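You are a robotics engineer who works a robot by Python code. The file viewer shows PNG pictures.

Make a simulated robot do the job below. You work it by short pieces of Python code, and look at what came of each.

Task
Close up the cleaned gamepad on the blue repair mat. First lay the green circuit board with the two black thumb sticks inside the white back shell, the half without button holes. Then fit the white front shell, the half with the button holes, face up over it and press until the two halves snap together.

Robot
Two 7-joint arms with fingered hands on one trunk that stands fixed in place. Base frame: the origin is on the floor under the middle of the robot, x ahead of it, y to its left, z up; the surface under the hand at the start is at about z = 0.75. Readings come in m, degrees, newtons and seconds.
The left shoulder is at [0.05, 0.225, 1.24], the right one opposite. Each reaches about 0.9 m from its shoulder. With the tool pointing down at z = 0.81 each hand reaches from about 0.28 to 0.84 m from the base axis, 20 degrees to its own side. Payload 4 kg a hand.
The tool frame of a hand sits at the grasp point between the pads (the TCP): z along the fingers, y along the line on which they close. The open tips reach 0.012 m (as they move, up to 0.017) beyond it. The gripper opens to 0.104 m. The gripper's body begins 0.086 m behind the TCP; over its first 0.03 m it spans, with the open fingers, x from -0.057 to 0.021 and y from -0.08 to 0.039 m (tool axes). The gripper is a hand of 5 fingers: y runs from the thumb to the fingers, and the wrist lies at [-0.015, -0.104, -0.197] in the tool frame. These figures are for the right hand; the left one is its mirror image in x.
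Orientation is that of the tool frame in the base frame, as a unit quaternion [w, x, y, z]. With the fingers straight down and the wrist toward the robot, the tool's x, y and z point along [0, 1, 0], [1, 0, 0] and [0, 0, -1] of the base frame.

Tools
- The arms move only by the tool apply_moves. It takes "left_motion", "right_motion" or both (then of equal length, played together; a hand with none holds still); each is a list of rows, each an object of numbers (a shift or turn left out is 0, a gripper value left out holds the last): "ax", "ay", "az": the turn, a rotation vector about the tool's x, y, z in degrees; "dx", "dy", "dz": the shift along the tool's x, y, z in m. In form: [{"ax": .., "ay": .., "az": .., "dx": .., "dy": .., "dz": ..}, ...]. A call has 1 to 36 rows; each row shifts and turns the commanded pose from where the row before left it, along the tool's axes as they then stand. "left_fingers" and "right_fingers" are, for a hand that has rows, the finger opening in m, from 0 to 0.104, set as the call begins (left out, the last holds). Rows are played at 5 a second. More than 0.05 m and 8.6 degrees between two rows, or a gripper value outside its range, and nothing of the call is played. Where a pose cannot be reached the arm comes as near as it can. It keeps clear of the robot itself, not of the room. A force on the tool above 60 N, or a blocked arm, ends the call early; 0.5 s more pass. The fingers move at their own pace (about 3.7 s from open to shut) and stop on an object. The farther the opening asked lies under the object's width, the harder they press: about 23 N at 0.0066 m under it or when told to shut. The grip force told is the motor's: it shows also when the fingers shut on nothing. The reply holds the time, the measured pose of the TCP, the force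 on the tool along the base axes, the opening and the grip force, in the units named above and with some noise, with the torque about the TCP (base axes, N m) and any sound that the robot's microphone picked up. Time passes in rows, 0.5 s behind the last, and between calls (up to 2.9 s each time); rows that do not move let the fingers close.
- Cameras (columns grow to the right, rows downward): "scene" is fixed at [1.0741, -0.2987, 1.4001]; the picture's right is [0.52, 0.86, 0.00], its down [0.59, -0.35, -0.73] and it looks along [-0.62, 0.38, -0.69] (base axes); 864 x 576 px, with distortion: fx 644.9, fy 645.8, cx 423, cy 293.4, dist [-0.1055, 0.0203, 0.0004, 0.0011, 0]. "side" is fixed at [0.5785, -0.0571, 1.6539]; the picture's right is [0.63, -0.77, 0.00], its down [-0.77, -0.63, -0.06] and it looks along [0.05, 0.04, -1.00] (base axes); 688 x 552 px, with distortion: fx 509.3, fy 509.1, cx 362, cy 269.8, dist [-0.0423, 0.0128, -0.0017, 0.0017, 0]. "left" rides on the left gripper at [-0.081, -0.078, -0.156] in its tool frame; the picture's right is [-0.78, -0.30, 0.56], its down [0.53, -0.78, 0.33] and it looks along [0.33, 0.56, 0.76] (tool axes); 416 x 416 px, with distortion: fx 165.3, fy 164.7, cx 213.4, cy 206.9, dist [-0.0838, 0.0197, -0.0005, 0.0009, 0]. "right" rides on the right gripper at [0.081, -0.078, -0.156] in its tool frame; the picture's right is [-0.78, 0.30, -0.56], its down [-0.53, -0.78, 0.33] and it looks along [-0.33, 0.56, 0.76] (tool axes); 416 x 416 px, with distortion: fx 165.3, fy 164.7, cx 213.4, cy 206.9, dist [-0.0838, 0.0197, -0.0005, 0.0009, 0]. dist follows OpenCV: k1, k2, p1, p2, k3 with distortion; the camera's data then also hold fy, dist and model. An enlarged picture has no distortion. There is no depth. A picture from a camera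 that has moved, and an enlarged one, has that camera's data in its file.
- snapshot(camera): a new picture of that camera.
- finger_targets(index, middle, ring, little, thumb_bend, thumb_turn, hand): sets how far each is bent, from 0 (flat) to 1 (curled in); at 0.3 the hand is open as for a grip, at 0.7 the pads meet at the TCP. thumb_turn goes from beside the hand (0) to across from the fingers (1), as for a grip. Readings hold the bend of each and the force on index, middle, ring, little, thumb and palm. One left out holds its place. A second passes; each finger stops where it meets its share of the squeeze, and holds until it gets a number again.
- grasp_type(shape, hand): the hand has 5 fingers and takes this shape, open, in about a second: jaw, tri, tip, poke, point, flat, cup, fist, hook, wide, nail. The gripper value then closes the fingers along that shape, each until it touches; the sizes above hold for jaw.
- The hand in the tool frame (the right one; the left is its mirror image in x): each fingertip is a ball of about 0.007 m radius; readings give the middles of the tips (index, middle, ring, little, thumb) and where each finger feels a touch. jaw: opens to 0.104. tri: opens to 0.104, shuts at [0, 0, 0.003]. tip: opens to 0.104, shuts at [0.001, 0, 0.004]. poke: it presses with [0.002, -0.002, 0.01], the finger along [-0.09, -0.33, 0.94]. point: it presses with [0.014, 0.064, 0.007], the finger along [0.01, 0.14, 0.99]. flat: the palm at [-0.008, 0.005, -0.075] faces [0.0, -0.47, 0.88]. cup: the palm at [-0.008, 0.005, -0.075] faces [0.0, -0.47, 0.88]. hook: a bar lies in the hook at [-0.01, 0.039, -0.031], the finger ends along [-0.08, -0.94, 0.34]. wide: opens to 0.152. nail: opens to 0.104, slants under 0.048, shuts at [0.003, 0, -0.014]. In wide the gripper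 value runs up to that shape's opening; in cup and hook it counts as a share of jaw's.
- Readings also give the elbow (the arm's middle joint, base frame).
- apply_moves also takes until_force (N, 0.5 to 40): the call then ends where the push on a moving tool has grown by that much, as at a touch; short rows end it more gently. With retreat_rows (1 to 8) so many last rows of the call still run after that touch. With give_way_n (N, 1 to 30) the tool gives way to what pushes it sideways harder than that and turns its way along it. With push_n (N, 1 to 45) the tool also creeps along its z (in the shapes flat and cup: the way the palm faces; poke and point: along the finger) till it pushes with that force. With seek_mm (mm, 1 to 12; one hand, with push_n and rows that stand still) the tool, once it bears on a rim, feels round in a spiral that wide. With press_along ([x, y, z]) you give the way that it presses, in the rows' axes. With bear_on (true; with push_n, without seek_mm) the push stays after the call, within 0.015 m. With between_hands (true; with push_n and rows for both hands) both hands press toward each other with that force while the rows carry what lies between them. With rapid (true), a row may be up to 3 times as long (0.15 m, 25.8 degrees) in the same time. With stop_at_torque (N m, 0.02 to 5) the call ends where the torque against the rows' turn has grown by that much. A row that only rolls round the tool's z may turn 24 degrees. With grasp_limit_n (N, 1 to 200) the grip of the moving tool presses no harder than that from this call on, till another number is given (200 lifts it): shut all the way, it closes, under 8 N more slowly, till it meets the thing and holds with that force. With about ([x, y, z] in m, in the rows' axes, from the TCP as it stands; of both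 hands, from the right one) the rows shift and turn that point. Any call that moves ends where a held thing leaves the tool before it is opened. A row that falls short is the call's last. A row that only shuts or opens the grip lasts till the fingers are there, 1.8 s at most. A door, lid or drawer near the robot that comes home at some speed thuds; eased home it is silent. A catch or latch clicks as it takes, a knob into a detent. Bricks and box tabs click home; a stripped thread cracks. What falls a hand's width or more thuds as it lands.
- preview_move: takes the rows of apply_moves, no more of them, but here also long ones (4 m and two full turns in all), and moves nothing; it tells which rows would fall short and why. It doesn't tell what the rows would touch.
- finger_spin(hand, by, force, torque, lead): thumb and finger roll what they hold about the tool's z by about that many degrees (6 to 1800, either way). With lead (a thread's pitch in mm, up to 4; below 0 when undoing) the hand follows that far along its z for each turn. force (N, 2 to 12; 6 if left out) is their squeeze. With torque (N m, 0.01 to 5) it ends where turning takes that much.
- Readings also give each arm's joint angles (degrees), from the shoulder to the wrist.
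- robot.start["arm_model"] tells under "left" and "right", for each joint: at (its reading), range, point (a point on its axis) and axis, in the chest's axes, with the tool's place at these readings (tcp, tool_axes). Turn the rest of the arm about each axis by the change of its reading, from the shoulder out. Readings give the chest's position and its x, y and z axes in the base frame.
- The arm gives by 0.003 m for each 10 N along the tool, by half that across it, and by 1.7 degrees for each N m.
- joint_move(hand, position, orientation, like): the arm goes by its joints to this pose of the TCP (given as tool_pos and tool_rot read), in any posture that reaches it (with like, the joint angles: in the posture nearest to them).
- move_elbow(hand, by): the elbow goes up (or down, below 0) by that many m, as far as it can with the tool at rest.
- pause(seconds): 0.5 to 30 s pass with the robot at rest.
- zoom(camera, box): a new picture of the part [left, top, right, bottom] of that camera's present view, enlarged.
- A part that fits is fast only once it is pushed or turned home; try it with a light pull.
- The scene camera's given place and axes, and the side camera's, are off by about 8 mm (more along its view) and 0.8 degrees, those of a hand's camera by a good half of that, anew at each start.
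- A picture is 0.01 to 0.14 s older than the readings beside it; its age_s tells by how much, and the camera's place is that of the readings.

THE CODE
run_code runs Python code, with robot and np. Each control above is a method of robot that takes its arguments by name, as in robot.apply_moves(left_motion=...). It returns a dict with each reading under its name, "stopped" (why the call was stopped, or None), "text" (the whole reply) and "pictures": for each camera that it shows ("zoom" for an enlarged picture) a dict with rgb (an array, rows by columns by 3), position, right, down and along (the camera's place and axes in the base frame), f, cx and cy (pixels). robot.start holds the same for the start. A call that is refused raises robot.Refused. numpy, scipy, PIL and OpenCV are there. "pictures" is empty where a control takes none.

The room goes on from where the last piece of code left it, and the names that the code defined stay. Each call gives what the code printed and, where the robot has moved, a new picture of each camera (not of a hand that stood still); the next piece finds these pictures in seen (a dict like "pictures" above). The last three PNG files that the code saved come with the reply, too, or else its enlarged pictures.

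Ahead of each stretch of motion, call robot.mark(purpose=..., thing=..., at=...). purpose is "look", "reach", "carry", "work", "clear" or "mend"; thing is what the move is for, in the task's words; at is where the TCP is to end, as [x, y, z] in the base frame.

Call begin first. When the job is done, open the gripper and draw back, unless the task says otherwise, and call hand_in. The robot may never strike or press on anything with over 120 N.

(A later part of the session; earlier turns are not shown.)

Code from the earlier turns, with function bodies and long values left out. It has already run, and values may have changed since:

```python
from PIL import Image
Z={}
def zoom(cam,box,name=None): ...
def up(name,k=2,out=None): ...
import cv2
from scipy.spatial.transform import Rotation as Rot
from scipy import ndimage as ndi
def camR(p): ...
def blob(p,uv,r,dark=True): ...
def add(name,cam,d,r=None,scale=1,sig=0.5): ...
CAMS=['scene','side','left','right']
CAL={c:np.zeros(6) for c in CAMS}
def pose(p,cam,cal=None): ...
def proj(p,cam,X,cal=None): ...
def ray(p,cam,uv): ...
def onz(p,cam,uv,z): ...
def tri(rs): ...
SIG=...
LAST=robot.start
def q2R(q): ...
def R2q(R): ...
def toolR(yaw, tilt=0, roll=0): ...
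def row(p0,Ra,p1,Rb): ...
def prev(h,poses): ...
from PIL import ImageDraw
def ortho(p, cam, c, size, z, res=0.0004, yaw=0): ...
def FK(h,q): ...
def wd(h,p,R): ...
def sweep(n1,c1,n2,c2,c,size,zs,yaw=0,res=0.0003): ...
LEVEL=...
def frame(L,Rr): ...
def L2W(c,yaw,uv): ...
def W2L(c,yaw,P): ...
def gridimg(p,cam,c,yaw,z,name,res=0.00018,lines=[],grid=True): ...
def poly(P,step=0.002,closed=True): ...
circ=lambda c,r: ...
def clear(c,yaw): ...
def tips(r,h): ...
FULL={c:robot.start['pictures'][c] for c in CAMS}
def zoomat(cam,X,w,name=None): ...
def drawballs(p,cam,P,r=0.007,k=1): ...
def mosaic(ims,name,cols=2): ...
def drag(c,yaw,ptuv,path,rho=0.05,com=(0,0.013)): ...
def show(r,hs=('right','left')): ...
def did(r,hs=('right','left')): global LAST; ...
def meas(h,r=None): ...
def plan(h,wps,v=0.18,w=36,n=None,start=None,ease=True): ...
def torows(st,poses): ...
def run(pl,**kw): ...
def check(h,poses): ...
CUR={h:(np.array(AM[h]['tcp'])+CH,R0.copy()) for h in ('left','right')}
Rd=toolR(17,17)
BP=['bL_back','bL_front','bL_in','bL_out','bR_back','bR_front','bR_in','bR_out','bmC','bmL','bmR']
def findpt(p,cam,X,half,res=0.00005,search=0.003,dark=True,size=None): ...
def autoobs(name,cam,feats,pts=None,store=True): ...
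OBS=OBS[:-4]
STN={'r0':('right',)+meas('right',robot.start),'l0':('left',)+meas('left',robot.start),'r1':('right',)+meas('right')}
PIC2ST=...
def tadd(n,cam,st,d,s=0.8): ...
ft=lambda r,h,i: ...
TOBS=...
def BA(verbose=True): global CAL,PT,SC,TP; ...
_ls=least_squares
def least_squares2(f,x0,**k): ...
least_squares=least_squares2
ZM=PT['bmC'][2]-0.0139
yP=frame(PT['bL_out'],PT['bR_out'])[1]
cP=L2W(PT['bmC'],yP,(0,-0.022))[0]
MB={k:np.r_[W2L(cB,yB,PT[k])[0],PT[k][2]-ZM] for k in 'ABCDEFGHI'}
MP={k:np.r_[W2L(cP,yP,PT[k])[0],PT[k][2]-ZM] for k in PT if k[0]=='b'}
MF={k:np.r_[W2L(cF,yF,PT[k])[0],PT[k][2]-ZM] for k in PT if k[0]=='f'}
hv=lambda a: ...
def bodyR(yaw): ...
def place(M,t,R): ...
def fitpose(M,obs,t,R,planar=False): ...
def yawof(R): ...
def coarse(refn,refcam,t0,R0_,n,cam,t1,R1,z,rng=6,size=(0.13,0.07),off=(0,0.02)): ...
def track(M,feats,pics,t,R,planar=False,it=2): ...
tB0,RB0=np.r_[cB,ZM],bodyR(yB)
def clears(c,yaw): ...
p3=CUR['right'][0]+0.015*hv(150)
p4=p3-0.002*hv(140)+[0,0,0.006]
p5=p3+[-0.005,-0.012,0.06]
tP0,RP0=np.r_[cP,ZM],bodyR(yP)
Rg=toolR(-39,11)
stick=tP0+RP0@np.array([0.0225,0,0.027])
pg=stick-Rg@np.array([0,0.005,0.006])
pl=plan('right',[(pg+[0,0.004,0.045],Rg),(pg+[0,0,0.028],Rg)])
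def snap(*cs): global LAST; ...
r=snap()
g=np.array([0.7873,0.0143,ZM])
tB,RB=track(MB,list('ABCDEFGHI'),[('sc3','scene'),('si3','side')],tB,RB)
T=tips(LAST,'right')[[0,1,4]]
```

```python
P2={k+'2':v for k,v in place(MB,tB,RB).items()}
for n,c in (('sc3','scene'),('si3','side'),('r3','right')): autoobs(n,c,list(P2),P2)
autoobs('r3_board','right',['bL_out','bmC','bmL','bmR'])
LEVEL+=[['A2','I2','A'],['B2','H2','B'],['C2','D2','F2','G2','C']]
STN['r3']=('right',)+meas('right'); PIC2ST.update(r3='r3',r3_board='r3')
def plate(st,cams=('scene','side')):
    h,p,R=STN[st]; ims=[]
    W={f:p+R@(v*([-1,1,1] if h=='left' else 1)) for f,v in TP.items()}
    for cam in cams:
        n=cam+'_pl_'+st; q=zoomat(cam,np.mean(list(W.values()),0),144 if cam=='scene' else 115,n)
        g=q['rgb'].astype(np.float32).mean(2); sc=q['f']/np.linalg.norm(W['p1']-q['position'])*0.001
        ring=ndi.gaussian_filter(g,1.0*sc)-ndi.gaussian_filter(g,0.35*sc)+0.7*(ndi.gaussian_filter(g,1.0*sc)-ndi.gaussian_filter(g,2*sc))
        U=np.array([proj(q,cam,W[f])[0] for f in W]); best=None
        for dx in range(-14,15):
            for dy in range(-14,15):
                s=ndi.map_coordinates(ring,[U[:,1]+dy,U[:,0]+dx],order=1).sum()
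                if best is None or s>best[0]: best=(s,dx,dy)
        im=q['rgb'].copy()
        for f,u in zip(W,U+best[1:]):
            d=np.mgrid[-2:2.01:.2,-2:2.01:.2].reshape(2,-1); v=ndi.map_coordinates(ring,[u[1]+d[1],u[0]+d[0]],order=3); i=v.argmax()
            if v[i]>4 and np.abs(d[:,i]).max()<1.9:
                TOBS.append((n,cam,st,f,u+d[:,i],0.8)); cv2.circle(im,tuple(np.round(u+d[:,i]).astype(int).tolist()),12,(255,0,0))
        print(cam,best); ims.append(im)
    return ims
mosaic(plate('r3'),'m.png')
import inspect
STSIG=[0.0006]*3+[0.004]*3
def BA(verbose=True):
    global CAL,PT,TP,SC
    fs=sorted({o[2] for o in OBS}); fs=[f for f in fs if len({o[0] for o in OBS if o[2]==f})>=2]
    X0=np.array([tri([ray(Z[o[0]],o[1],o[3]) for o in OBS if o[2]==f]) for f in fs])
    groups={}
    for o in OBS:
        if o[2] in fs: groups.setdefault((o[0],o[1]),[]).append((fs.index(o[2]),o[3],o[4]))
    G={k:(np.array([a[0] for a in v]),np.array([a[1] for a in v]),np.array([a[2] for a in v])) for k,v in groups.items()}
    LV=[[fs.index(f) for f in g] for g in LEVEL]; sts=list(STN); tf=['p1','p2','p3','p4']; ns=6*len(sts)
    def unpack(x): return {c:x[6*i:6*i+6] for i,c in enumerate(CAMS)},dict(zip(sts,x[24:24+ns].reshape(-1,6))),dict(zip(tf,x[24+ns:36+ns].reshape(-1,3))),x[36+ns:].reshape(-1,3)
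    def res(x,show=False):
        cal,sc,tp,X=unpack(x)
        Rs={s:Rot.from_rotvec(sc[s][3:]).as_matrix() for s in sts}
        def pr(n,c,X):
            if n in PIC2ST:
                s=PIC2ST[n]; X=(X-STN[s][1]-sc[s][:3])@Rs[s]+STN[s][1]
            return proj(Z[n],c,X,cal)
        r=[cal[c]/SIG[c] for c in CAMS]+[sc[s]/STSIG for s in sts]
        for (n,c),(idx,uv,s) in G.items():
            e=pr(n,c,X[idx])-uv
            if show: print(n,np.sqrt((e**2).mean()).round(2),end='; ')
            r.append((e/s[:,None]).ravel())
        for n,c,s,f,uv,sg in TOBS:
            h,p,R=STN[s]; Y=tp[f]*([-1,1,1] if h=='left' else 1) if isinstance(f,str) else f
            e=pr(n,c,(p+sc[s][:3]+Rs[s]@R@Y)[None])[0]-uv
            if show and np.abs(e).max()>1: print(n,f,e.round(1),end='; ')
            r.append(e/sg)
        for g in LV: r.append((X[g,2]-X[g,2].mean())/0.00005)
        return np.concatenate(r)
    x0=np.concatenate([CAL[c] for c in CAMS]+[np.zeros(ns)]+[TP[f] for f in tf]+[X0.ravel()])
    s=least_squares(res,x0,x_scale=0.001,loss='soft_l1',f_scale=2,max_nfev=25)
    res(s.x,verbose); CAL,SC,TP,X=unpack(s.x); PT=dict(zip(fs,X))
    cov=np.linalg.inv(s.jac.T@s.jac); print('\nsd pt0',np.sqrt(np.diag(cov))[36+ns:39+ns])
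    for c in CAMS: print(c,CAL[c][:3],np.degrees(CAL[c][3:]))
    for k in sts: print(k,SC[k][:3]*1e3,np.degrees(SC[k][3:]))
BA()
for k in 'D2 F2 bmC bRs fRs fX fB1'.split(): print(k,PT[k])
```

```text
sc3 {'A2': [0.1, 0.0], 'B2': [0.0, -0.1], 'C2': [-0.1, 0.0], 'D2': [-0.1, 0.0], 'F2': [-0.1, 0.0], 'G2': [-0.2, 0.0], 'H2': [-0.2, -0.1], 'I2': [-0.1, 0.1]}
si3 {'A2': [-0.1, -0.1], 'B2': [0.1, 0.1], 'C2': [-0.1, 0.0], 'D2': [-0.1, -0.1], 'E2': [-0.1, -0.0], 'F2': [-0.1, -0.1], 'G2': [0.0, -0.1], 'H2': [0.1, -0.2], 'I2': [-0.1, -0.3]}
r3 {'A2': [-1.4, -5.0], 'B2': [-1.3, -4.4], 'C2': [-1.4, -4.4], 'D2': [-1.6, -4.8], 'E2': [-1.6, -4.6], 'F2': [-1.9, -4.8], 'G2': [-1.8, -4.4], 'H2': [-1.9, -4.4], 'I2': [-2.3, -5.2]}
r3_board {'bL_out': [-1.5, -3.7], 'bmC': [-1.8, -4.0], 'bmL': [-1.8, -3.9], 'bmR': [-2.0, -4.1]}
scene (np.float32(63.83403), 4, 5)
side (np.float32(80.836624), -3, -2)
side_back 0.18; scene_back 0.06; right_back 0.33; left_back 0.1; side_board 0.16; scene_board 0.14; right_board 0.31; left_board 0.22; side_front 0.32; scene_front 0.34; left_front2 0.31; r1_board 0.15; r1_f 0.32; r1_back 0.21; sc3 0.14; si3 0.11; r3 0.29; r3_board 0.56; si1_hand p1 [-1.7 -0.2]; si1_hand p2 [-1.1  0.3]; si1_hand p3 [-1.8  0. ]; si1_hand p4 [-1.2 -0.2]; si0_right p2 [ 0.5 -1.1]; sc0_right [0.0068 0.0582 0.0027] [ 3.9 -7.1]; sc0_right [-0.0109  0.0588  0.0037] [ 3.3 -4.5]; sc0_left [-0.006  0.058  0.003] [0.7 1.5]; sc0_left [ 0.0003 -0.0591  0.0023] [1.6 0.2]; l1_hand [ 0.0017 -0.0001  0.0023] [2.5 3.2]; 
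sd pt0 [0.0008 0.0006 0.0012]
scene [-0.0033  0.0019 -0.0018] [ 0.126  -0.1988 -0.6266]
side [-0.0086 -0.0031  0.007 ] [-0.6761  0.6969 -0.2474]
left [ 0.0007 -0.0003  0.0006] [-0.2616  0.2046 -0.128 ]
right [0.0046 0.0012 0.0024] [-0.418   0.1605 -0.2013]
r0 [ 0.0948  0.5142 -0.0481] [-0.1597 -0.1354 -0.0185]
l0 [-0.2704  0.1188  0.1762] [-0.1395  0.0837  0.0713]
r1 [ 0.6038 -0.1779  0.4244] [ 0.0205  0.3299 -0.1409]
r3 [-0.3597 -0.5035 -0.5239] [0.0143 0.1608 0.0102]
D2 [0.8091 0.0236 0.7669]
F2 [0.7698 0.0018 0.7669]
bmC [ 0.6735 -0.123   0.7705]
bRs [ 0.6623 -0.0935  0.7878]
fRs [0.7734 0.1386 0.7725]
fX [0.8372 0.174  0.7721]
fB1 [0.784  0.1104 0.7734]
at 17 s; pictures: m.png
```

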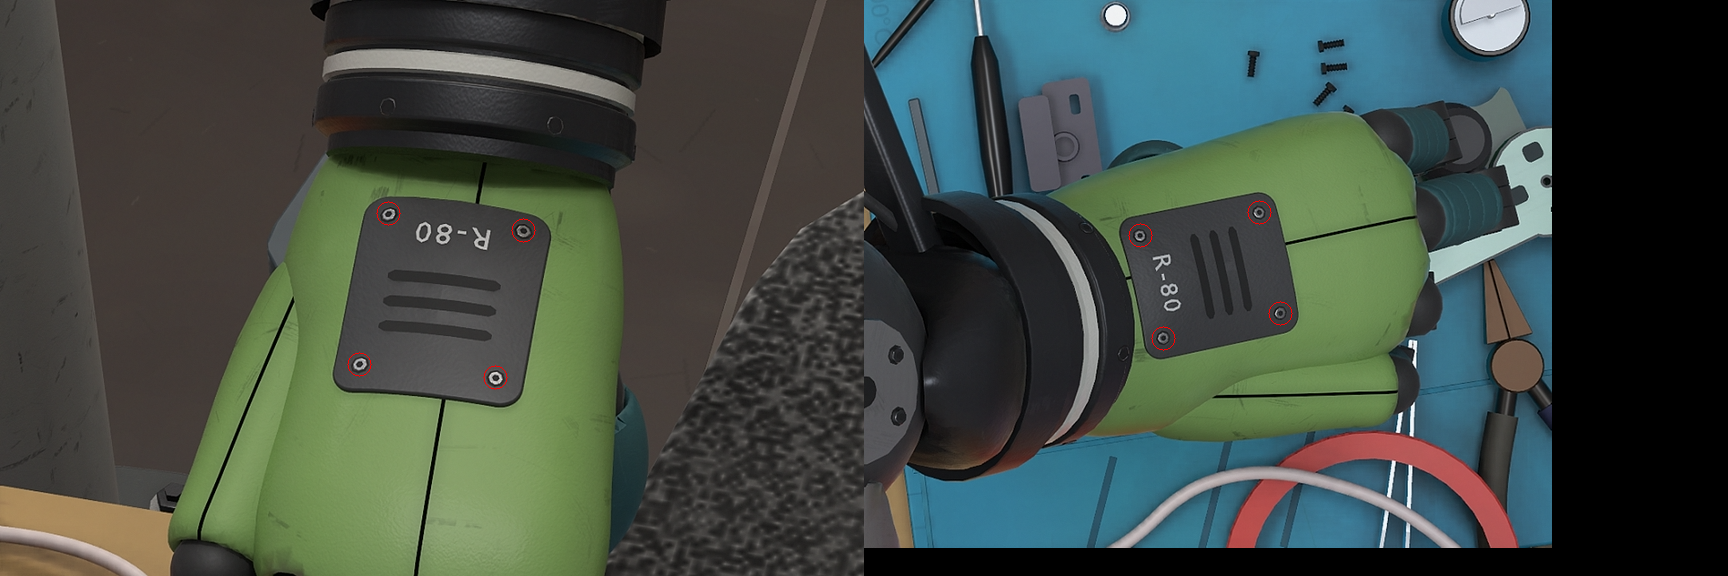

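```python
NC=9
for c in CAMS:
    CAL[c]=np.r_[CAL[c][:6],0,0,0]; SIG[c]=SIG[c][:6]+[0.005,0.004,0.004]
def pose(p,cam,cal=None):
    c=(cal or CAL)[cam]
    if '_R' not in p: p['_R']=camR(p)
    R=p['_R']
    return np.array(p['position'])+R@c[:3], R@Rot.from_rotvec(c[3:6]).as_matrix()
def proj(p,cam,X,cal=None):
    t,R=pose(p,cam,cal); Y=(np.atleast_2d(X)-t)@R; c=(cal or CAL)[cam]
    x=Y[:,0]/Y[:,2]*(1+c[6])+c[7]; y=Y[:,1]/Y[:,2]*(1+c[6])+c[8]
    if 'dist' in p:
        k1,k2,p1,p2,k3=p['dist']; r2=x*x+y*y; d=1+k1*r2+k2*r2*r2
        x,y=x*d+2*p1*x*y+p2*(r2+2*x*x), y*d+p1*(r2+2*y*y)+2*p2*x*y
    return np.c_[p['f']*x+p['cx'],p.get('fy',p['f'])*y+p['cy']]
def ray(p,cam,uv):
    t,R=pose(p,cam); c=CAL[cam]
    if 'dist' in p:
        K=np.array([[p['f'],0,p['cx']],[0,p['fy'],p['cy']],[0,0,1]])
        x,y=cv2.undistortPoints(np.array([[uv]],float),K,np.array(p['dist'])).ravel()
    else: x=(uv[0]-p['cx'])/p['f']; y=(uv[1]-p['cy'])/p['f']
    d=R@np.array([(x-c[7])/(1+c[6]),(y-c[8])/(1+c[6]),1]); return t,d/np.linalg.norm(d)
def BA(verbose=True):
    global CAL,PT,TP,SC
    fs=sorted({o[2] for o in OBS}); fs=[f for f in fs if len({o[0] for o in OBS if o[2]==f})>=2]
    X0=np.array([tri([ray(Z[o[0]],o[1],o[3]) for o in OBS if o[2]==f]) for f in fs])
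    groups={}
    for o in OBS:
        if o[2] in fs: groups.setdefault((o[0],o[1]),[]).append((fs.index(o[2]),o[3],o[4]))
    G={k:(np.array([a[0] for a in v]),np.array([a[1] for a in v]),np.array([a[2] for a in v])) for k,v in groups.items()}
    LV=[[fs.index(f) for f in g] for g in LEVEL]; sts=list(STN); tf=['p1','p2','p3','p4']; ns=6*len(sts); n0=4*NC
    def unpack(x): return {c:x[NC*i:NC*i+NC] for i,c in enumerate(CAMS)},dict(zip(sts,x[n0:n0+ns].reshape(-1,6))),dict(zip(tf,x[n0+ns:n0+12+ns].reshape(-1,3))),x[n0+12+ns:].reshape(-1,3)
    def res(x,show=False):
        cal,sc,tp,X=unpack(x)
        Rs={s:Rot.from_rotvec(sc[s][3:]).as_matrix() for s in sts}
        def pr(n,c,X):
            if n in PIC2ST:
                s=PIC2ST[n]; X=(X-STN[s][1]-sc[s][:3])@Rs[s]+STN[s][1]
            return proj(Z[n],c,X,cal)
        r=[cal[c]/SIG[c] for c in CAMS]+[sc[s]/STSIG for s in sts]
        for (n,c),(idx,uv,s) in G.items():
            e=pr(n,c,X[idx])-uv
            if show: print(n,np.sqrt((e**2).mean()).round(2),end='; ')
            r.append((e/s[:,None]).ravel())
        for n,c,s,f,uv,sg in TOBS:
            h,p,R=STN[s]; Y=tp[f]*([-1,1,1] if h=='left' else 1) if isinstance(f,str) else f
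            e=pr(n,c,(p+sc[s][:3]+Rs[s]@R@Y)[None])[0]-uv
            if show and np.abs(e).max()>1: print(n,f,e.round(1),end='; ')
            r.append(e/sg)
        for g in LV: r.append((X[g,2]-X[g,2].mean())/0.00005)
        return np.concatenate(r)
    x0=np.concatenate([CAL[c] for c in CAMS]+[np.zeros(ns)]+[TP[f] for f in tf]+[X0.ravel()])
    s=least_squares(res,x0,x_scale=0.001,loss='soft_l1',f_scale=2,max_nfev=25)
    res(s.x,verbose); CAL,SC,TP,X=unpack(s.x); PT=dict(zip(fs,X))
    cov=np.linalg.inv(s.jac.T@s.jac); print('\ncost',s.cost,'sd pt0',np.sqrt(np.diag(cov))[n0+12+ns:n0+15+ns])
    for c in CAMS: print(c,CAL[c][:3],np.degrees(CAL[c][3:6]),CAL[c][6:])
    for k in sts: print(k,SC[k][:3]*1e3,np.degrees(SC[k][3:]))
BA()
for k in 'D2 F2 bmC bRs fRs fX fB1'.split(): print(k,PT[k])
print(np.linalg.norm(PT['A']-PT['I']),np.linalg.norm(PT['bL_out']-PT['bR_out']))
```

```text
side_back 0.14; scene_back 0.07; right_back 0.21; left_back 0.08; side_board 0.11; scene_board 0.14; right_board 0.27; left_board 0.25; side_front 0.31; scene_front 0.32; left_front2 0.31; r1_board 0.12; r1_f 0.35; r1_back 0.19; sc3 0.05; si3 0.13; r3 0.17; r3_board 0.34; si1_hand p1 [-1.5 -0.4]; si1_hand p3 [-1.4 -0.3]; sc0_right [0.0068 0.0582 0.0027] [ 6.6 -7.8]; sc0_right [-0.0109  0.0588  0.0037] [ 6.1 -5.4]; sc0_left [-0.006  0.058  0.003] [-1.5  1.6]; sc0_left [ 0.0003 -0.0591  0.0023] [-0.1  1.1]; l1_hand [ 0.0017 -0.0001  0.0023] [3.2 1.6]; 
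cost 38.28341553103357 sd pt0 [0.0008 0.0007 0.0013]
scene [-0.0033  0.002  -0.0012] [ 0.0388 -0.1496 -0.6127] [-0.0035  0.0006  0.0012]
side [-0.0074 -0.0037  0.0122] [-0.5102  0.5619 -0.2672] [-0.0084 -0.0009 -0.0037]
left [ 0.0001 -0.0001 -0.0002] [-0.269   0.1499 -0.1323] [-0.0012 -0.0012 -0.002 ]
right [0.0035 0.0017 0.0018] [-0.2055  0.2065 -0.1955] [ 0.0032 -0.0015 -0.003 ]
r0 [ 0.1811  0.5156 -0.2584] [-0.2024 -0.1329 -0.0507]
l0 [-0.247   0.2342  0.2593] [-0.1101  0.0567  0.084 ]
r1 [ 0.5857 -0.2906  0.5327] [ 0.0542  0.308  -0.0292]
r3 [-0.4815 -0.5102 -0.4489] [-0.0255  0.1165 -0.03  ]
D2 [0.8098 0.0239 0.7657]
F2 [0.7703 0.0021 0.7657]
bmC [ 0.6737 -0.1232  0.7694]
bRs [ 0.6624 -0.0936  0.7868]
fRs [0.774  0.1396 0.7712]
fX [0.838  0.1752 0.7707]
fB1 [0.7846 0.1113 0.772 ]
0.12034957967780881 0.10530872065858031
at 17 s; pictures: none, as the robot has not moved
```

```python
def rebuild():
    global ZM,MB,MP,MF,tP0,RP0,tF0,RF0,tB,RB,tB0,RB0
    ZM=PT['bmC'][2]-0.0139
    cB,_=frame(PT['D'],PT['F']); yB=frame(PT['A']+PT['B'],PT['I']+PT['H'])[1]; tB0,RB0=np.r_[cB,ZM],bodyR(yB)
    yP=frame(PT['bL_out'],PT['bR_out'])[1]; cP=L2W(PT['bmC'],yP,(0,-0.0221))[0]
    cF,yF=frame(PT['fLs'],PT['fRs'])
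    cB,_=frame(PT['D2'],PT['F2']); yB=frame(PT['A2']+PT['B2'],PT['I2']+PT['H2'])[1]
    MB={k:np.r_[W2L(cB,yB,PT[k+'2'])[0],PT[k+'2'][2]-ZM] for k in 'ABCDEFGHI'}
    MP={k:np.r_[W2L(cP,yP,PT[k])[0],PT[k][2]-ZM] for k in PT if k[0]=='b'}
    MF={k:np.r_[W2L(cF,yF,PT[k])[0],PT[k][2]-ZM] for k in PT if k[0]=='f'}
    tP0,RP0=np.r_[cP,ZM],bodyR(yP); tF0,RF0=np.r_[cF,ZM],bodyR(yF); tB,RB=np.r_[cB,ZM],bodyR(yB)
    print(ZM,tP0,yP,tF0,yF,tB,yB)
rebuild(); print(MB,MP['bRs'],MP['bLs'])
Rg=toolR(-40,8)
stick=tP0+RP0@np.array([0.0225,0,0.0272])
pg=stick-Rg@np.array([-0.0003,0.006,0.0037])+[0.0005,0.0005,0.0002]
tPs=tB+[0,0,MB['F'][2]]
pp=tPs+RB@RP0.T@(pg-tP0); Rp=RB@RP0.T@Rg; print(pg,pp,'wd place',wd('right',pp,Rp))
robot.mark(purpose='reach',thing='green circuit board',at=[float(x) for x in pg])
r=run({'right':plan('right',[(pg+[0,0,0.015],Rg),(pg,Rg)],v=0.04)},grasp_limit_n=8)
print(W2L(tP0,yawof(RP0),tips(r,'right')[[0,1,4]]),tips(r,'right')[[0,1,4],2]-ZM)
if np.linalg.norm(r['right_force'])<3:
    r=did(robot.finger_targets(index=0.645,middle=0.645,thumb_bend=0.73,hand='right'),('right',))
    print(W2L(tP0,yawof(RP0),tips(r,'right')[[0,1,4]]),tips(r,'right')[[0,1,4],2]-ZM)
```

```text
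0.755497123911098 [ 0.6829 -0.1031  0.7555] -114.74909266438029 [0.7892 0.1561 0.7555] -42.577705039326176 [0.79   0.013  0.7555] -61.012216695318415
{'A': array([-0.0602, -0.02  ,  0.0127]), 'B': array([-0.0647,  0.0281,  0.0187]), 'C': array([-0.0361,  0.0261,  0.0102]), 'D': array([-0.0226, -0.    ,  0.0102]), 'E': array([-0.    ,  0.0201,  0.0077]), 'F': array([0.0226, 0.    , 0.0102]), 'G': array([0.0361, 0.0261, 0.0102]), 'H': array([0.0647, 0.0281, 0.0187]), 'I': array([ 0.0602, -0.0201,  0.0127])} [ 0.0227 -0.0001  0.0313] [-0.0224 -0.0001  0.0316]
[ 0.6582 -0.0888  0.7857] [0.7639 0.0016 0.7959] wd place 0.6712127866864067
t 18.1 stopped None
right pos [ 0.6568 -0.09    0.786 ] err mm [-1.4 -1.2  0.3] rot err [ 0.04 -0.3  -0.04] wd 0.6033
  F [0.4, 0.2, 0.3] T [0.02, 0.03, 0.0] w 0.0328 gf 0.0 ff [0.1, 0.0, 0.0, 0.0, 0.1, 0.1] bend [0.58, 0.58, 0.95, 0.96, 0.57, 1.0] q [37.4, -1.4, -40.4, 61.5, -21.6, -81.5, 78.3]
  tips [[0.0077, 0.0233, 0.0035], [-0.0086, 0.023, 0.0039], [-0.0261, -0.0071, -0.0544], [-0.0361, -0.0072, -0.0628], [-0.0005, -0.0242, 0.0037]]
  * right joints allow a turn about the tool's z of : [40.0, -140.0]
[[ 0.0044 -0.0022]
 [ 0.009   0.0135]
 [ 0.0519 -0.0067]] [0.0304 0.0299 0.0234]
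t 19.4 stopped None
right pos [ 0.6568 -0.0899  0.7863] err mm [-1.4 -1.1  0.6] rot err [-0.01 -0.2  -0.05] wd 0.6035
  F [0.5, -0.5, -0.5] T [-0.01, 0.01, 0.0] w 0.0122 gf 3.4 ff [1.8, 1.2, 0.0, 0.1, 3.3, 0.1] bend [0.61, 0.63, 0.95, 0.96, 0.68, 1.0] q [37.4, -1.4, -40.4, 61.6, -21.6, -81.5, 78.3]
  tips [[0.0068, 0.0183, 0.0047], [-0.0109, 0.0155, 0.0041], [-0.0261, -0.0071, -0.0544], [-0.0361, -0.0072, -0.0628], [0.001, -0.0091, 0.0035]]
  * left_mean force : [0.19, -0.14, 0.18]
  * right_mean force : [-0.61, -0.34, 0.21]
  * right_touch : [[0.0032, 0.0128, 0.0042], [-0.0084, 0.0109, 0.004], None, None, [0.0006, -0.0028, 0.0026]]
[[ 0.0093 -0.0027]
 [ 0.0167  0.0137]
 [ 0.0372 -0.0043]] [0.0288 0.0289 0.026 ]
at 19 s; pictures: scene, right, side
```

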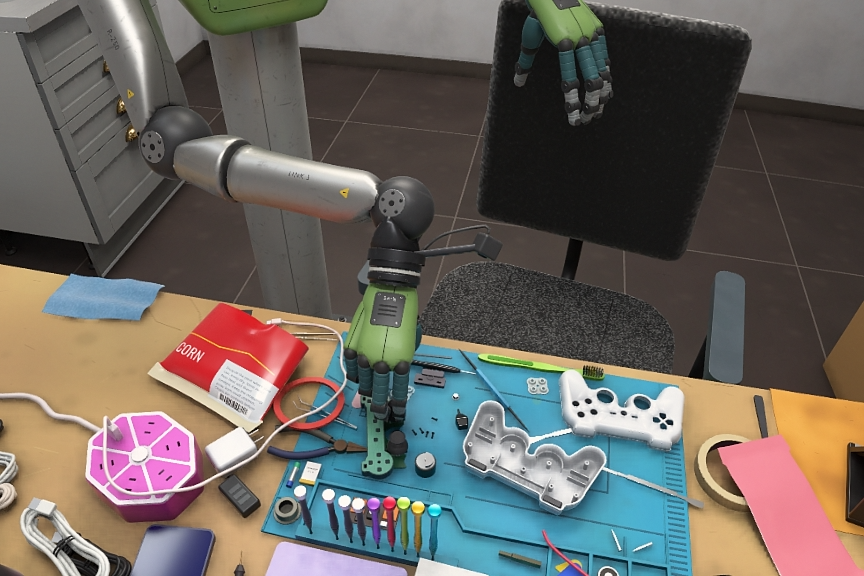

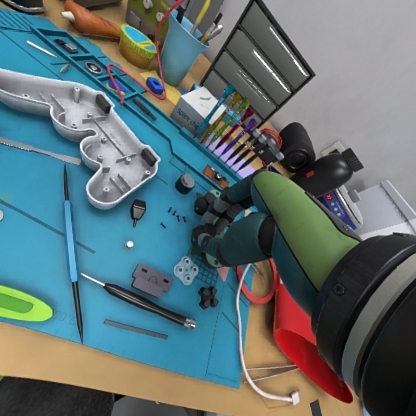

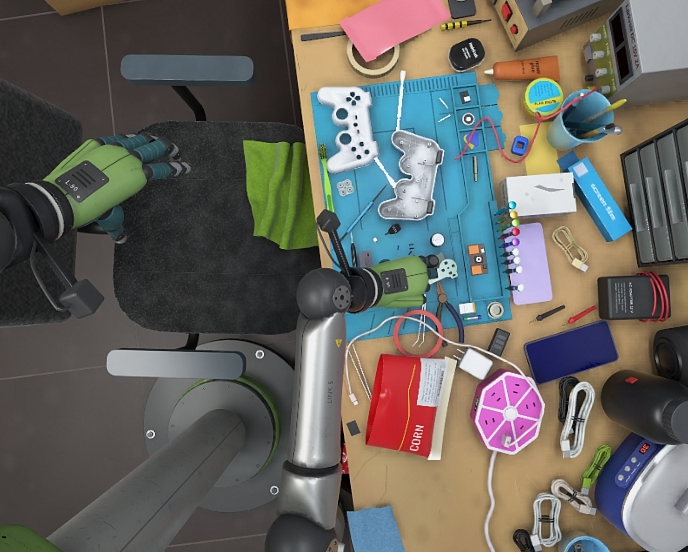

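```python
r=did(robot.finger_targets(index=0.69,middle=0.69,thumb_bend=0.79,hand='right'),('right',))
def boardpose(t,R,cams=('scene','side','right'),co=False,tag='x'):
    snap('right','left'); c=t+R@np.array([0,0.018,0.016]); pics=[]
    for cam in cams:
        zoomat(cam,c,dict(scene=150,side=115,right=140,left=80)[cam],cam+'_P'+tag); pics.append((cam+'_P'+tag,cam))
    if co: t,R=coarse('scene_board','scene',tP0,RP0,'scene_P'+tag,'scene',t,R,0.014,size=(0.11,0.025),off=(0,0.024))
    mosaic([Z[n]['rgb'] for n,_ in pics],'m.png')
    return track(MP,BP,pics,t,R)
tP,RP=boardpose(tP0,RP0)
```

```text
t 20.3 stopped None
right pos [ 0.6569 -0.09    0.7862] err mm [-1.3 -1.2  0.5] rot err [-0.01 -0.2  -0.05] wd 0.6036
  F [0.3, -0.3, 0.0] T [-0.02, -0.04, -0.04] w 0.0112 gf 5.6 ff [2.8, 2.4, 0.0, 0.1, 5.4, 0.1] bend [0.59, 0.61, 0.95, 0.96, 0.66, 1.0] q [37.4, -1.4, -40.4, 61.6, -21.6, -81.4, 78.4]
  tips [[0.0071, 0.0191, 0.0055], [-0.0114, 0.0167, 0.0059], [-0.0261, -0.0071, -0.0544], [-0.0361, -0.0072, -0.0628], [0.0029, -0.0055, 0.0028]]
  * left_mean force : [-0.01, -0.15, 0.09]
  * right_mean force : [-0.05, -0.18, -0.21]
  * right_touch : [[0.0057, 0.0162, 0.0044], [-0.008, 0.0125, 0.0047], None, None, [0.0008, -0.0013, 0.0031]]
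fit n 11 rms 0.27 t [ 0.686  -0.1039  0.7558] yaw -118.35 pitch(front up) -0.11 roll(right down) -0.39
fit n 12 rms 0.45 t [ 0.6861 -0.1038  0.7557] yaw -118.50 pitch(front up) -0.17 roll(right down) -0.13
{'scene_Px': ['bL_back', 'bL_front', 'bL_in', 'bL_out', 'bmC', 'bmL'], 'side_Px': ['bL_back', 'bL_front', 'bL_in', 'bL_out'], 'right_Px': ['bL_out', 'bR_out']}
at 20 s; pictures: scene, side, m.png
```

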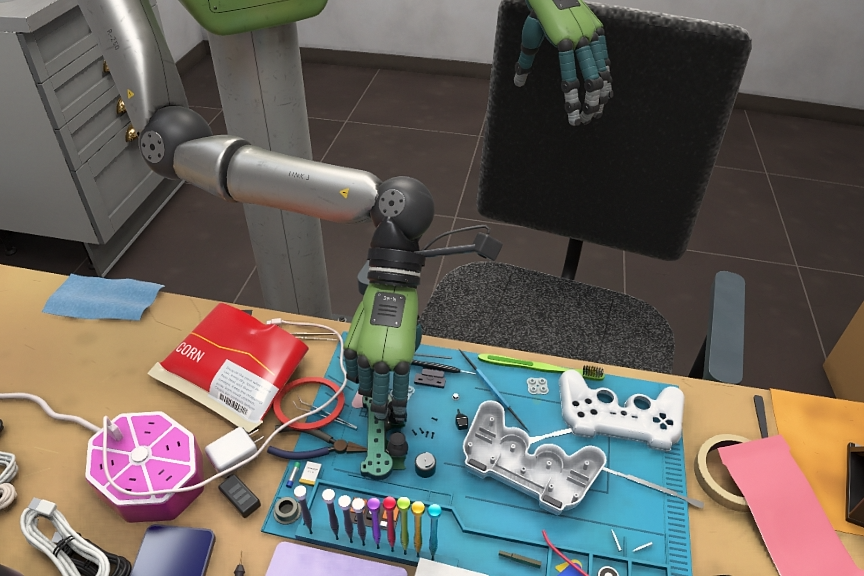

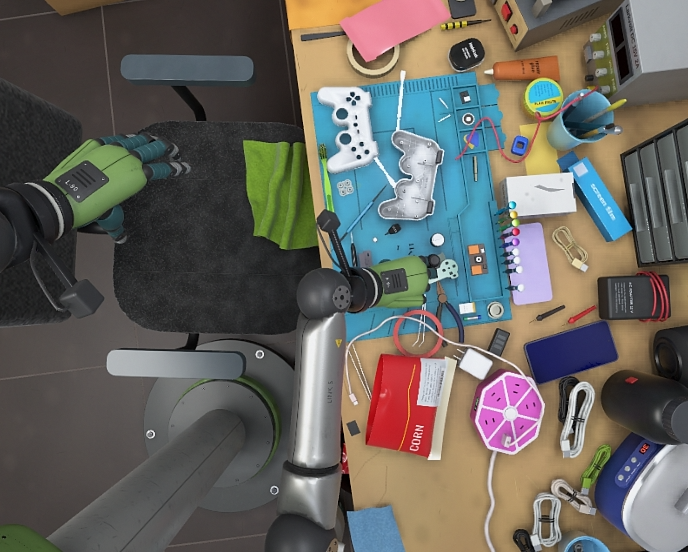

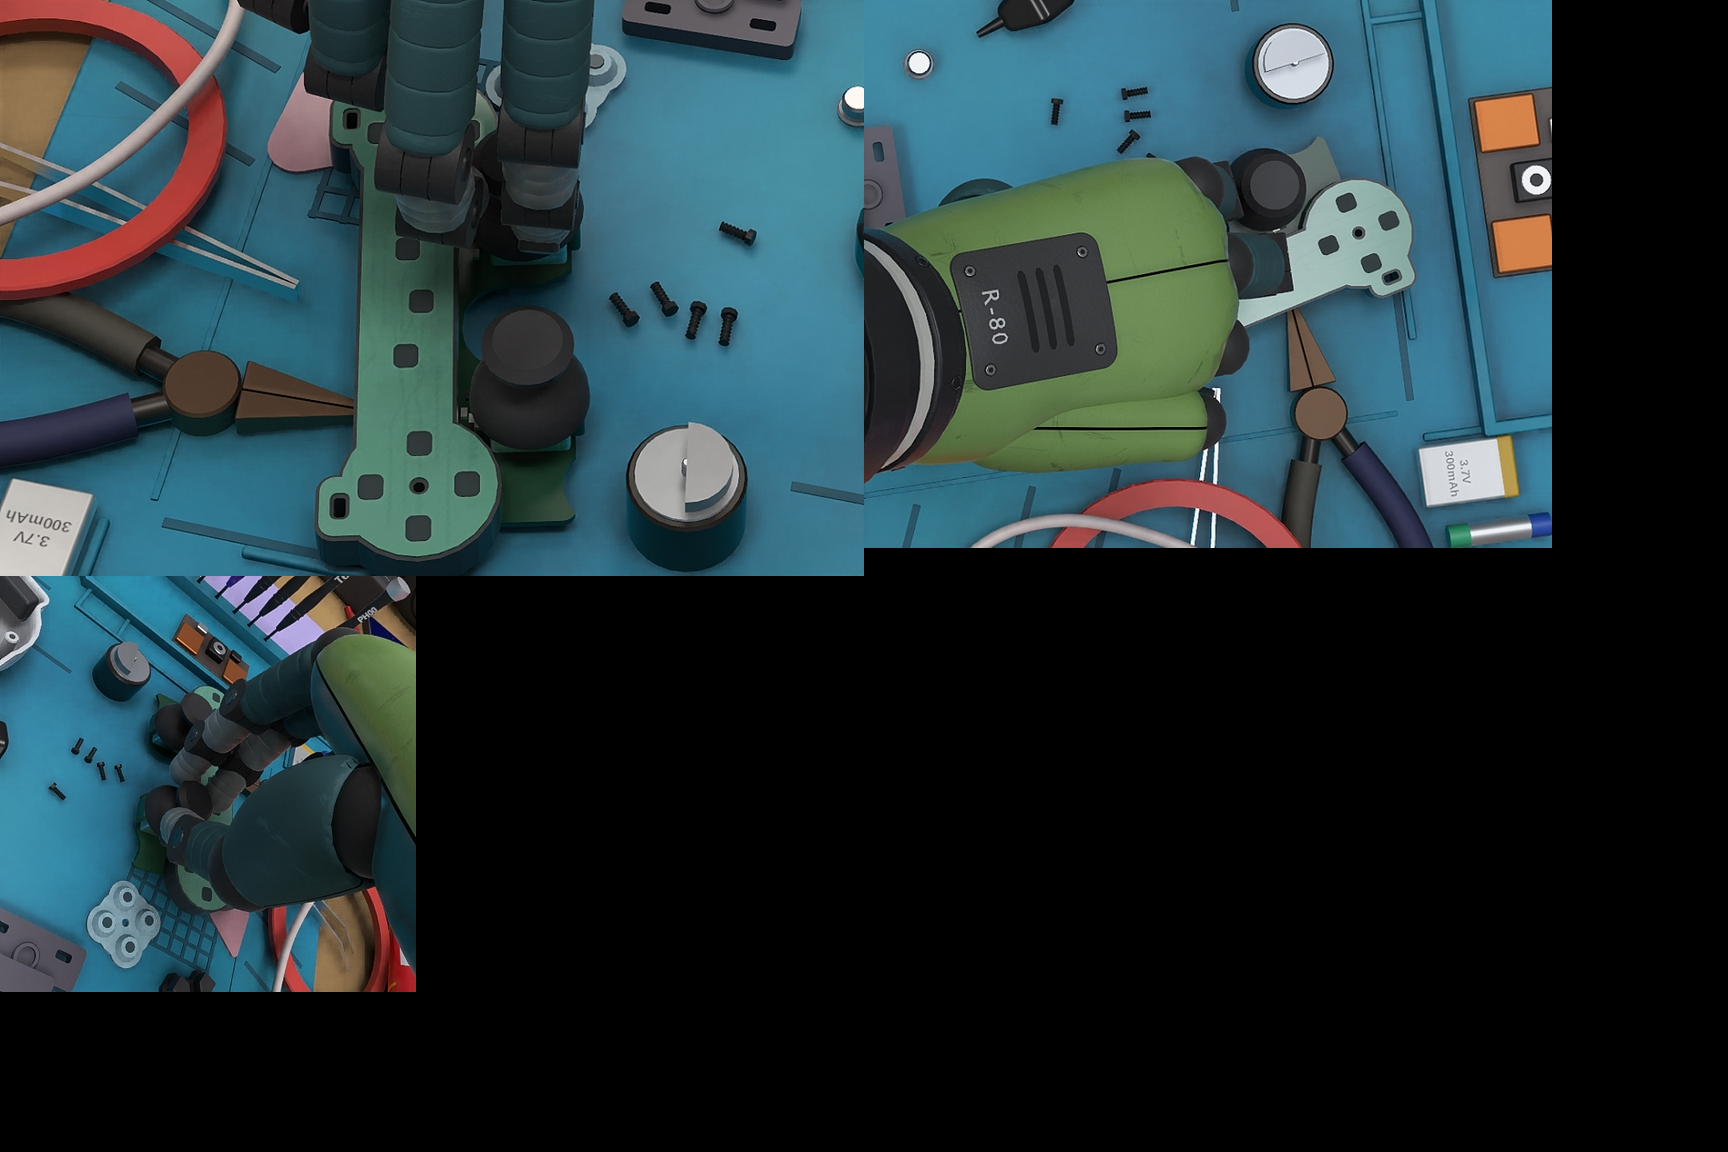

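```python
robot.mark(purpose='carry',thing='green circuit board',at=[float(x) for x in pp])
def carried(h,t,R,before): 
    p0,Ra=before; p1,Rb=meas(h); D=Rb@Ra.T; return p1+D@(t-p0),D@R
b4=meas('right')
r=run({'right':plan('right',[(pg+[0,0,0.02],Rg)],v=0.04)})
tP,RP=carried('right',tP,RP,b4)
tP,RP=boardpose(tP,RP,co=True)
```

```text
t 21.6 stopped None
right pos [ 0.6582 -0.0884  0.806 ] err mm [-0.   0.4  0.3] rot err [ 0.06 -0.05 -0.2 ] wd 0.597
  F [-0.2, 0.4, -1.4] T [0.01, -0.01, 0.0] w 0.0111 gf 6.1 ff [3.1, 2.7, 0.0, 0.0, 6.0, 0.0] bend [0.59, 0.61, 0.95, 0.96, 0.66, 1.0] q [37.9, -1.3, -39.8, 64.4, -21.2, -84.1, 76.5]
  tips [[0.0071, 0.0191, 0.0055], [-0.0114, 0.0167, 0.0059], [-0.0261, -0.0071, -0.0544], [-0.0361, -0.0072, -0.0628], [0.0029, -0.0055, 0.0028]]
  * right_touch : [[0.0052, 0.0152, 0.005], [-0.0079, 0.0127, 0.0037], None, None, [0.0012, -0.0011, 0.003]]
  * right joints allow a turn about the tool's z of : [50.0, -150.0]
coarse 0.18
fit n 7 rms 0.04 t [ 0.6864 -0.0988  0.7751] yaw -121.12 pitch(front up) -19.36 roll(right down) -5.68
fit n 12 rms 0.43 t [ 0.686  -0.0987  0.7743] yaw -121.04 pitch(front up) -19.14 roll(right down) -5.52
{'scene_Px': ['bL_back', 'bL_front', 'bL_in', 'bL_out', 'bmC', 'bmL', 'bmR'], 'side_Px': ['bL_back', 'bL_front', 'bL_in', 'bL_out'], 'right_Px': ['bR_out']}
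at 22 s; pictures: scene, right, side, m.png
```

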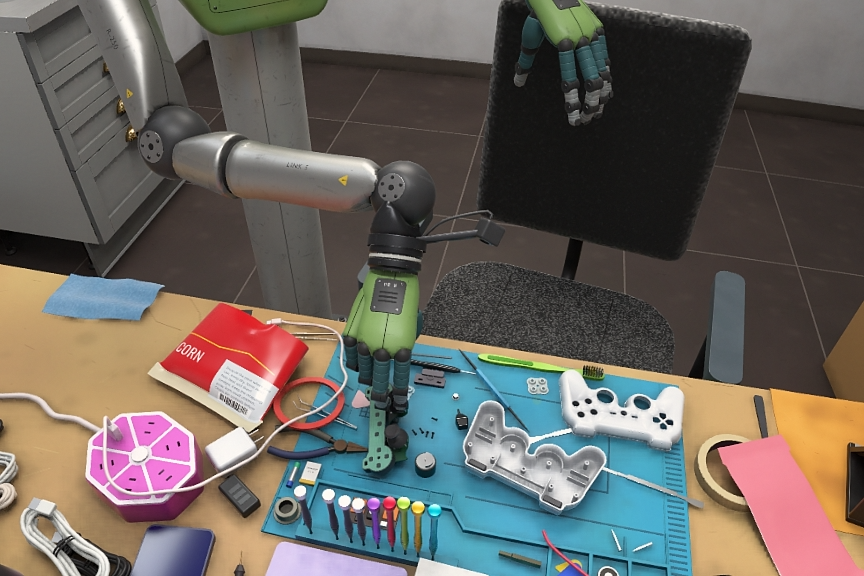

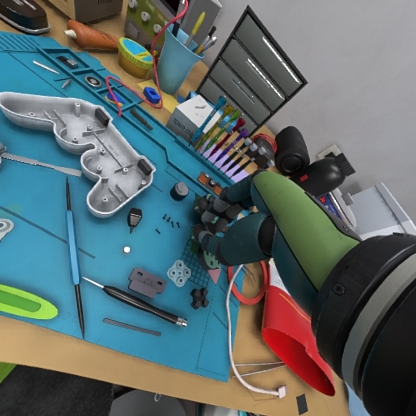

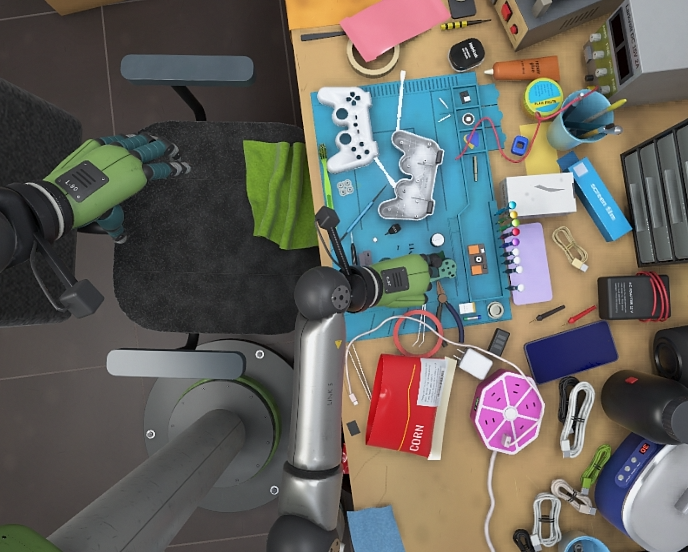

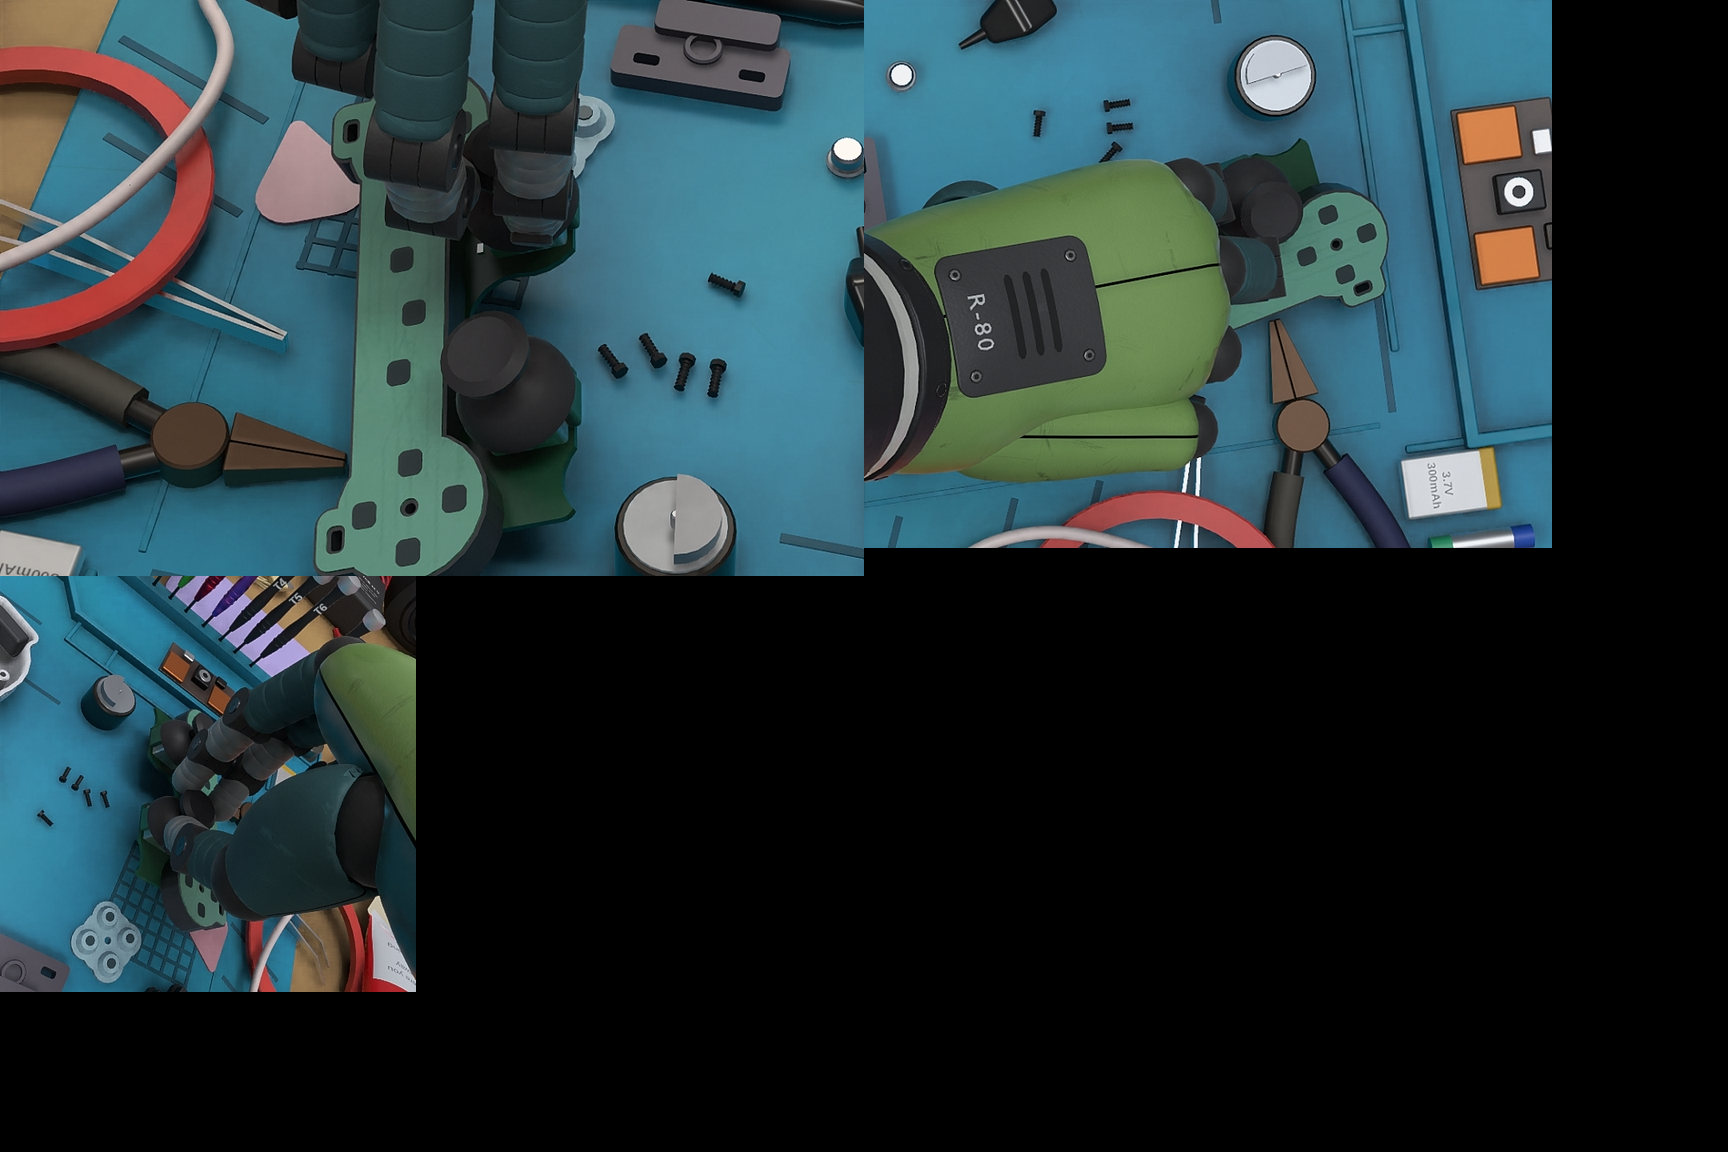

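```python
def stickrings(t,R,u=0.0225):
    tt=np.linspace(0,2*np.pi,40)
    return [t+np.c_[u+r*np.cos(tt),r*np.sin(tt),np.full(40,z)]@R.T for r,z in ((0.007,0.0315),(0.0093,0.0297),(0.012,0.012))]
def drawlines(p,cam,lines,k=2,col=(255,255,0)):
    I=Image.fromarray((255*(p['rgb']/255.)**0.7).astype(np.uint8)); I=I.resize((I.width*k,I.height*k),Image.BICUBIC); d=ImageDraw.Draw(I)
    for l in lines: d.line([tuple(q) for q in (proj(p,cam,l)+.5)*k-.5],fill=col)
    return np.array(I)
sx=tP+RP@np.array([0.0225,0,0.024])
q=zoomat('right',sx,70,'rz')
mosaic([drawlines(q,'right',[]),drawlines(q,'right',stickrings(tP,RP)+stickrings(tP,RP,-0.0225))],'m.png')
p_,R_=meas('right'); print('touch in board frame',[(RP.T@(p_+R_@np.array(x)-tP)) for x in LAST['right_touch'] if x])
print('tips in board frame',(tips(LAST,'right')[[0,1,4]]-tP)@RP)
```

```text
touch in board frame [array([ 0.0154, -0.0067,  0.0269]), array([0.0206, 0.0048, 0.0313]), array([ 0.0322, -0.0053,  0.0254])]
tips in board frame [[ 0.0112 -0.0079  0.0269]
 [ 0.0169  0.0093  0.0315]
 [ 0.0361 -0.0074  0.0238]]
at 22 s; pictures: m.png
```

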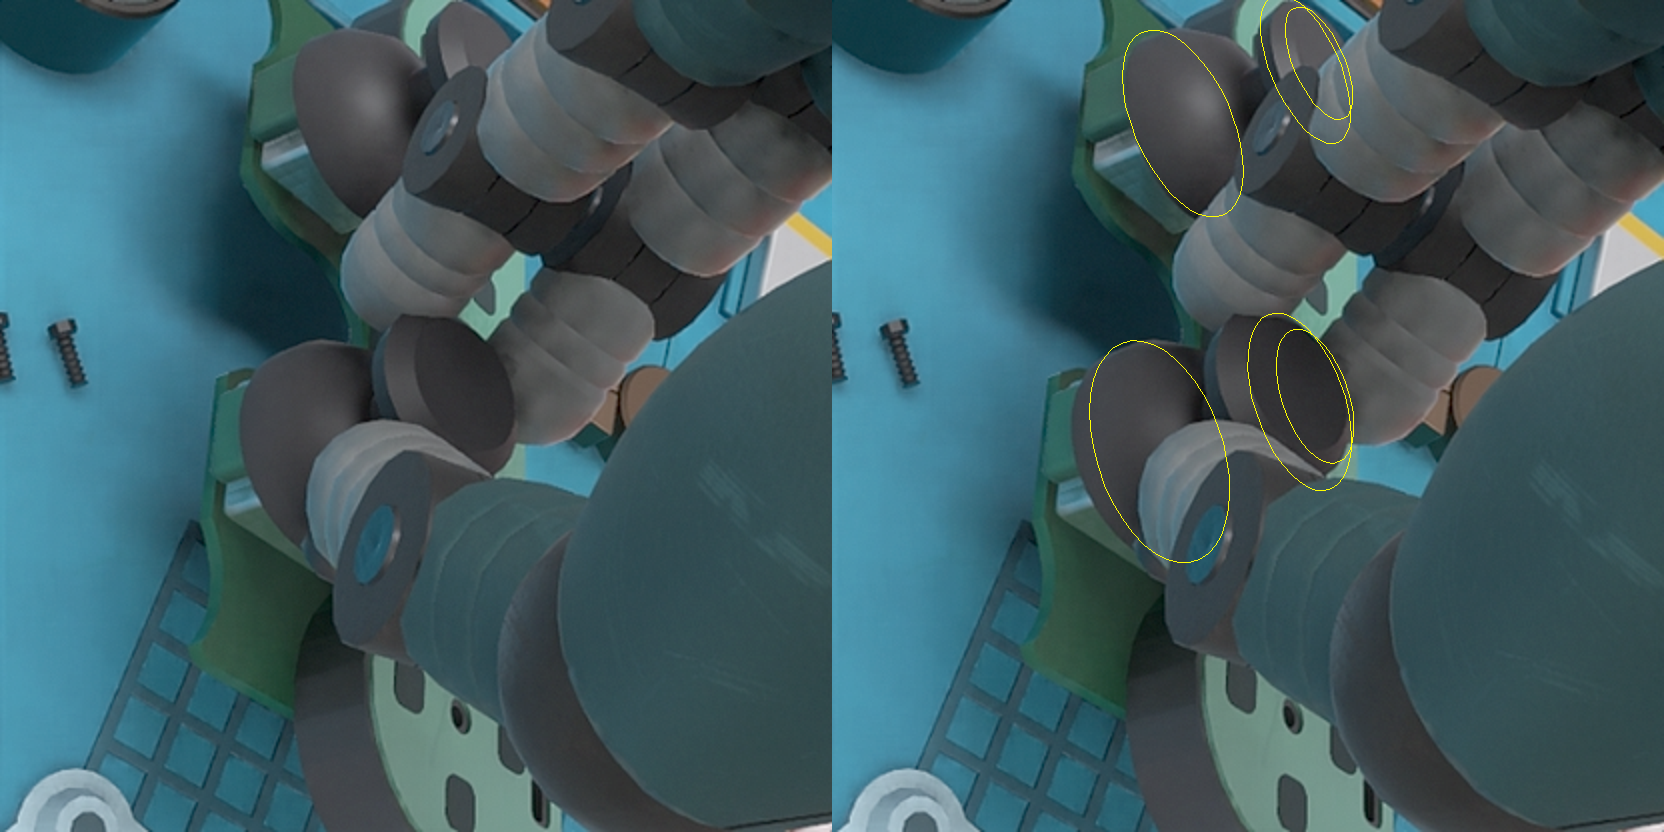

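```python
def stickfit(q,cam,t,R,pts,zp,u=0.0225):
    tt=np.linspace(0,2*np.pi,400)
    def rings(x):
        S=Rot.from_rotvec([x[0],x[1],0]).as_matrix()
        return [t+(np.c_[r*np.cos(tt),r*np.sin(tt),np.full(400,z-zp)]@S.T+[u,0,zp])@R.T for r,z in ((0.007,0.0315),(0.0093,0.0297),(0.012,0.012))]
    def res(x):
        U=proj(q,cam,rings(x)[0]); return np.array([np.linalg.norm(U-p,axis=1).min() for p in pts])
    s=_ls(res,[0.1,0.0],diff_step=1e-2,x_scale=0.1); return np.degrees(s.x),s.cost,rings(s.x)
pts=np.array([(414,355),(425,325),(445,316),(480,335),(505,375),(513,415),(500,443),(475,448),(445,428),(422,390)])/2
ims=[]
for zp in (0.007,0.012):
    best=None
    tt=np.linspace(0,2*np.pi,200)
    for a in np.arange(-5,25,0.5):
        for b in np.arange(-15,15,0.5):
            S=Rot.from_rotvec(np.radians([a,b,0])).as_matrix()
            rg=[tP+(np.c_[r*np.cos(tt),r*np.sin(tt),np.full(200,z-zp)]@S.T+[0.0225,0,zp])@RP.T for r,z in ((0.007,0.031),(0.0093,0.0292),(0.012,0.012))]
            U=proj(q,'right',rg[0]); c=sum(np.linalg.norm(U-p,axis=1).min()**2 for p in pts)
            if not best or c<best[0]: best=(c,a,b,rg)
    print(zp,best[:3]); ims.append(drawlines(q,'right',best[3]))
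mosaic(ims,'m.png')
```

```text
0.007 (np.float64(17.708693271976436), np.float64(6.5), np.float64(-1.0))
0.012 (np.float64(9.62205608899035), np.float64(8.0), np.float64(-1.0))
at 22 s; pictures: m.png
```

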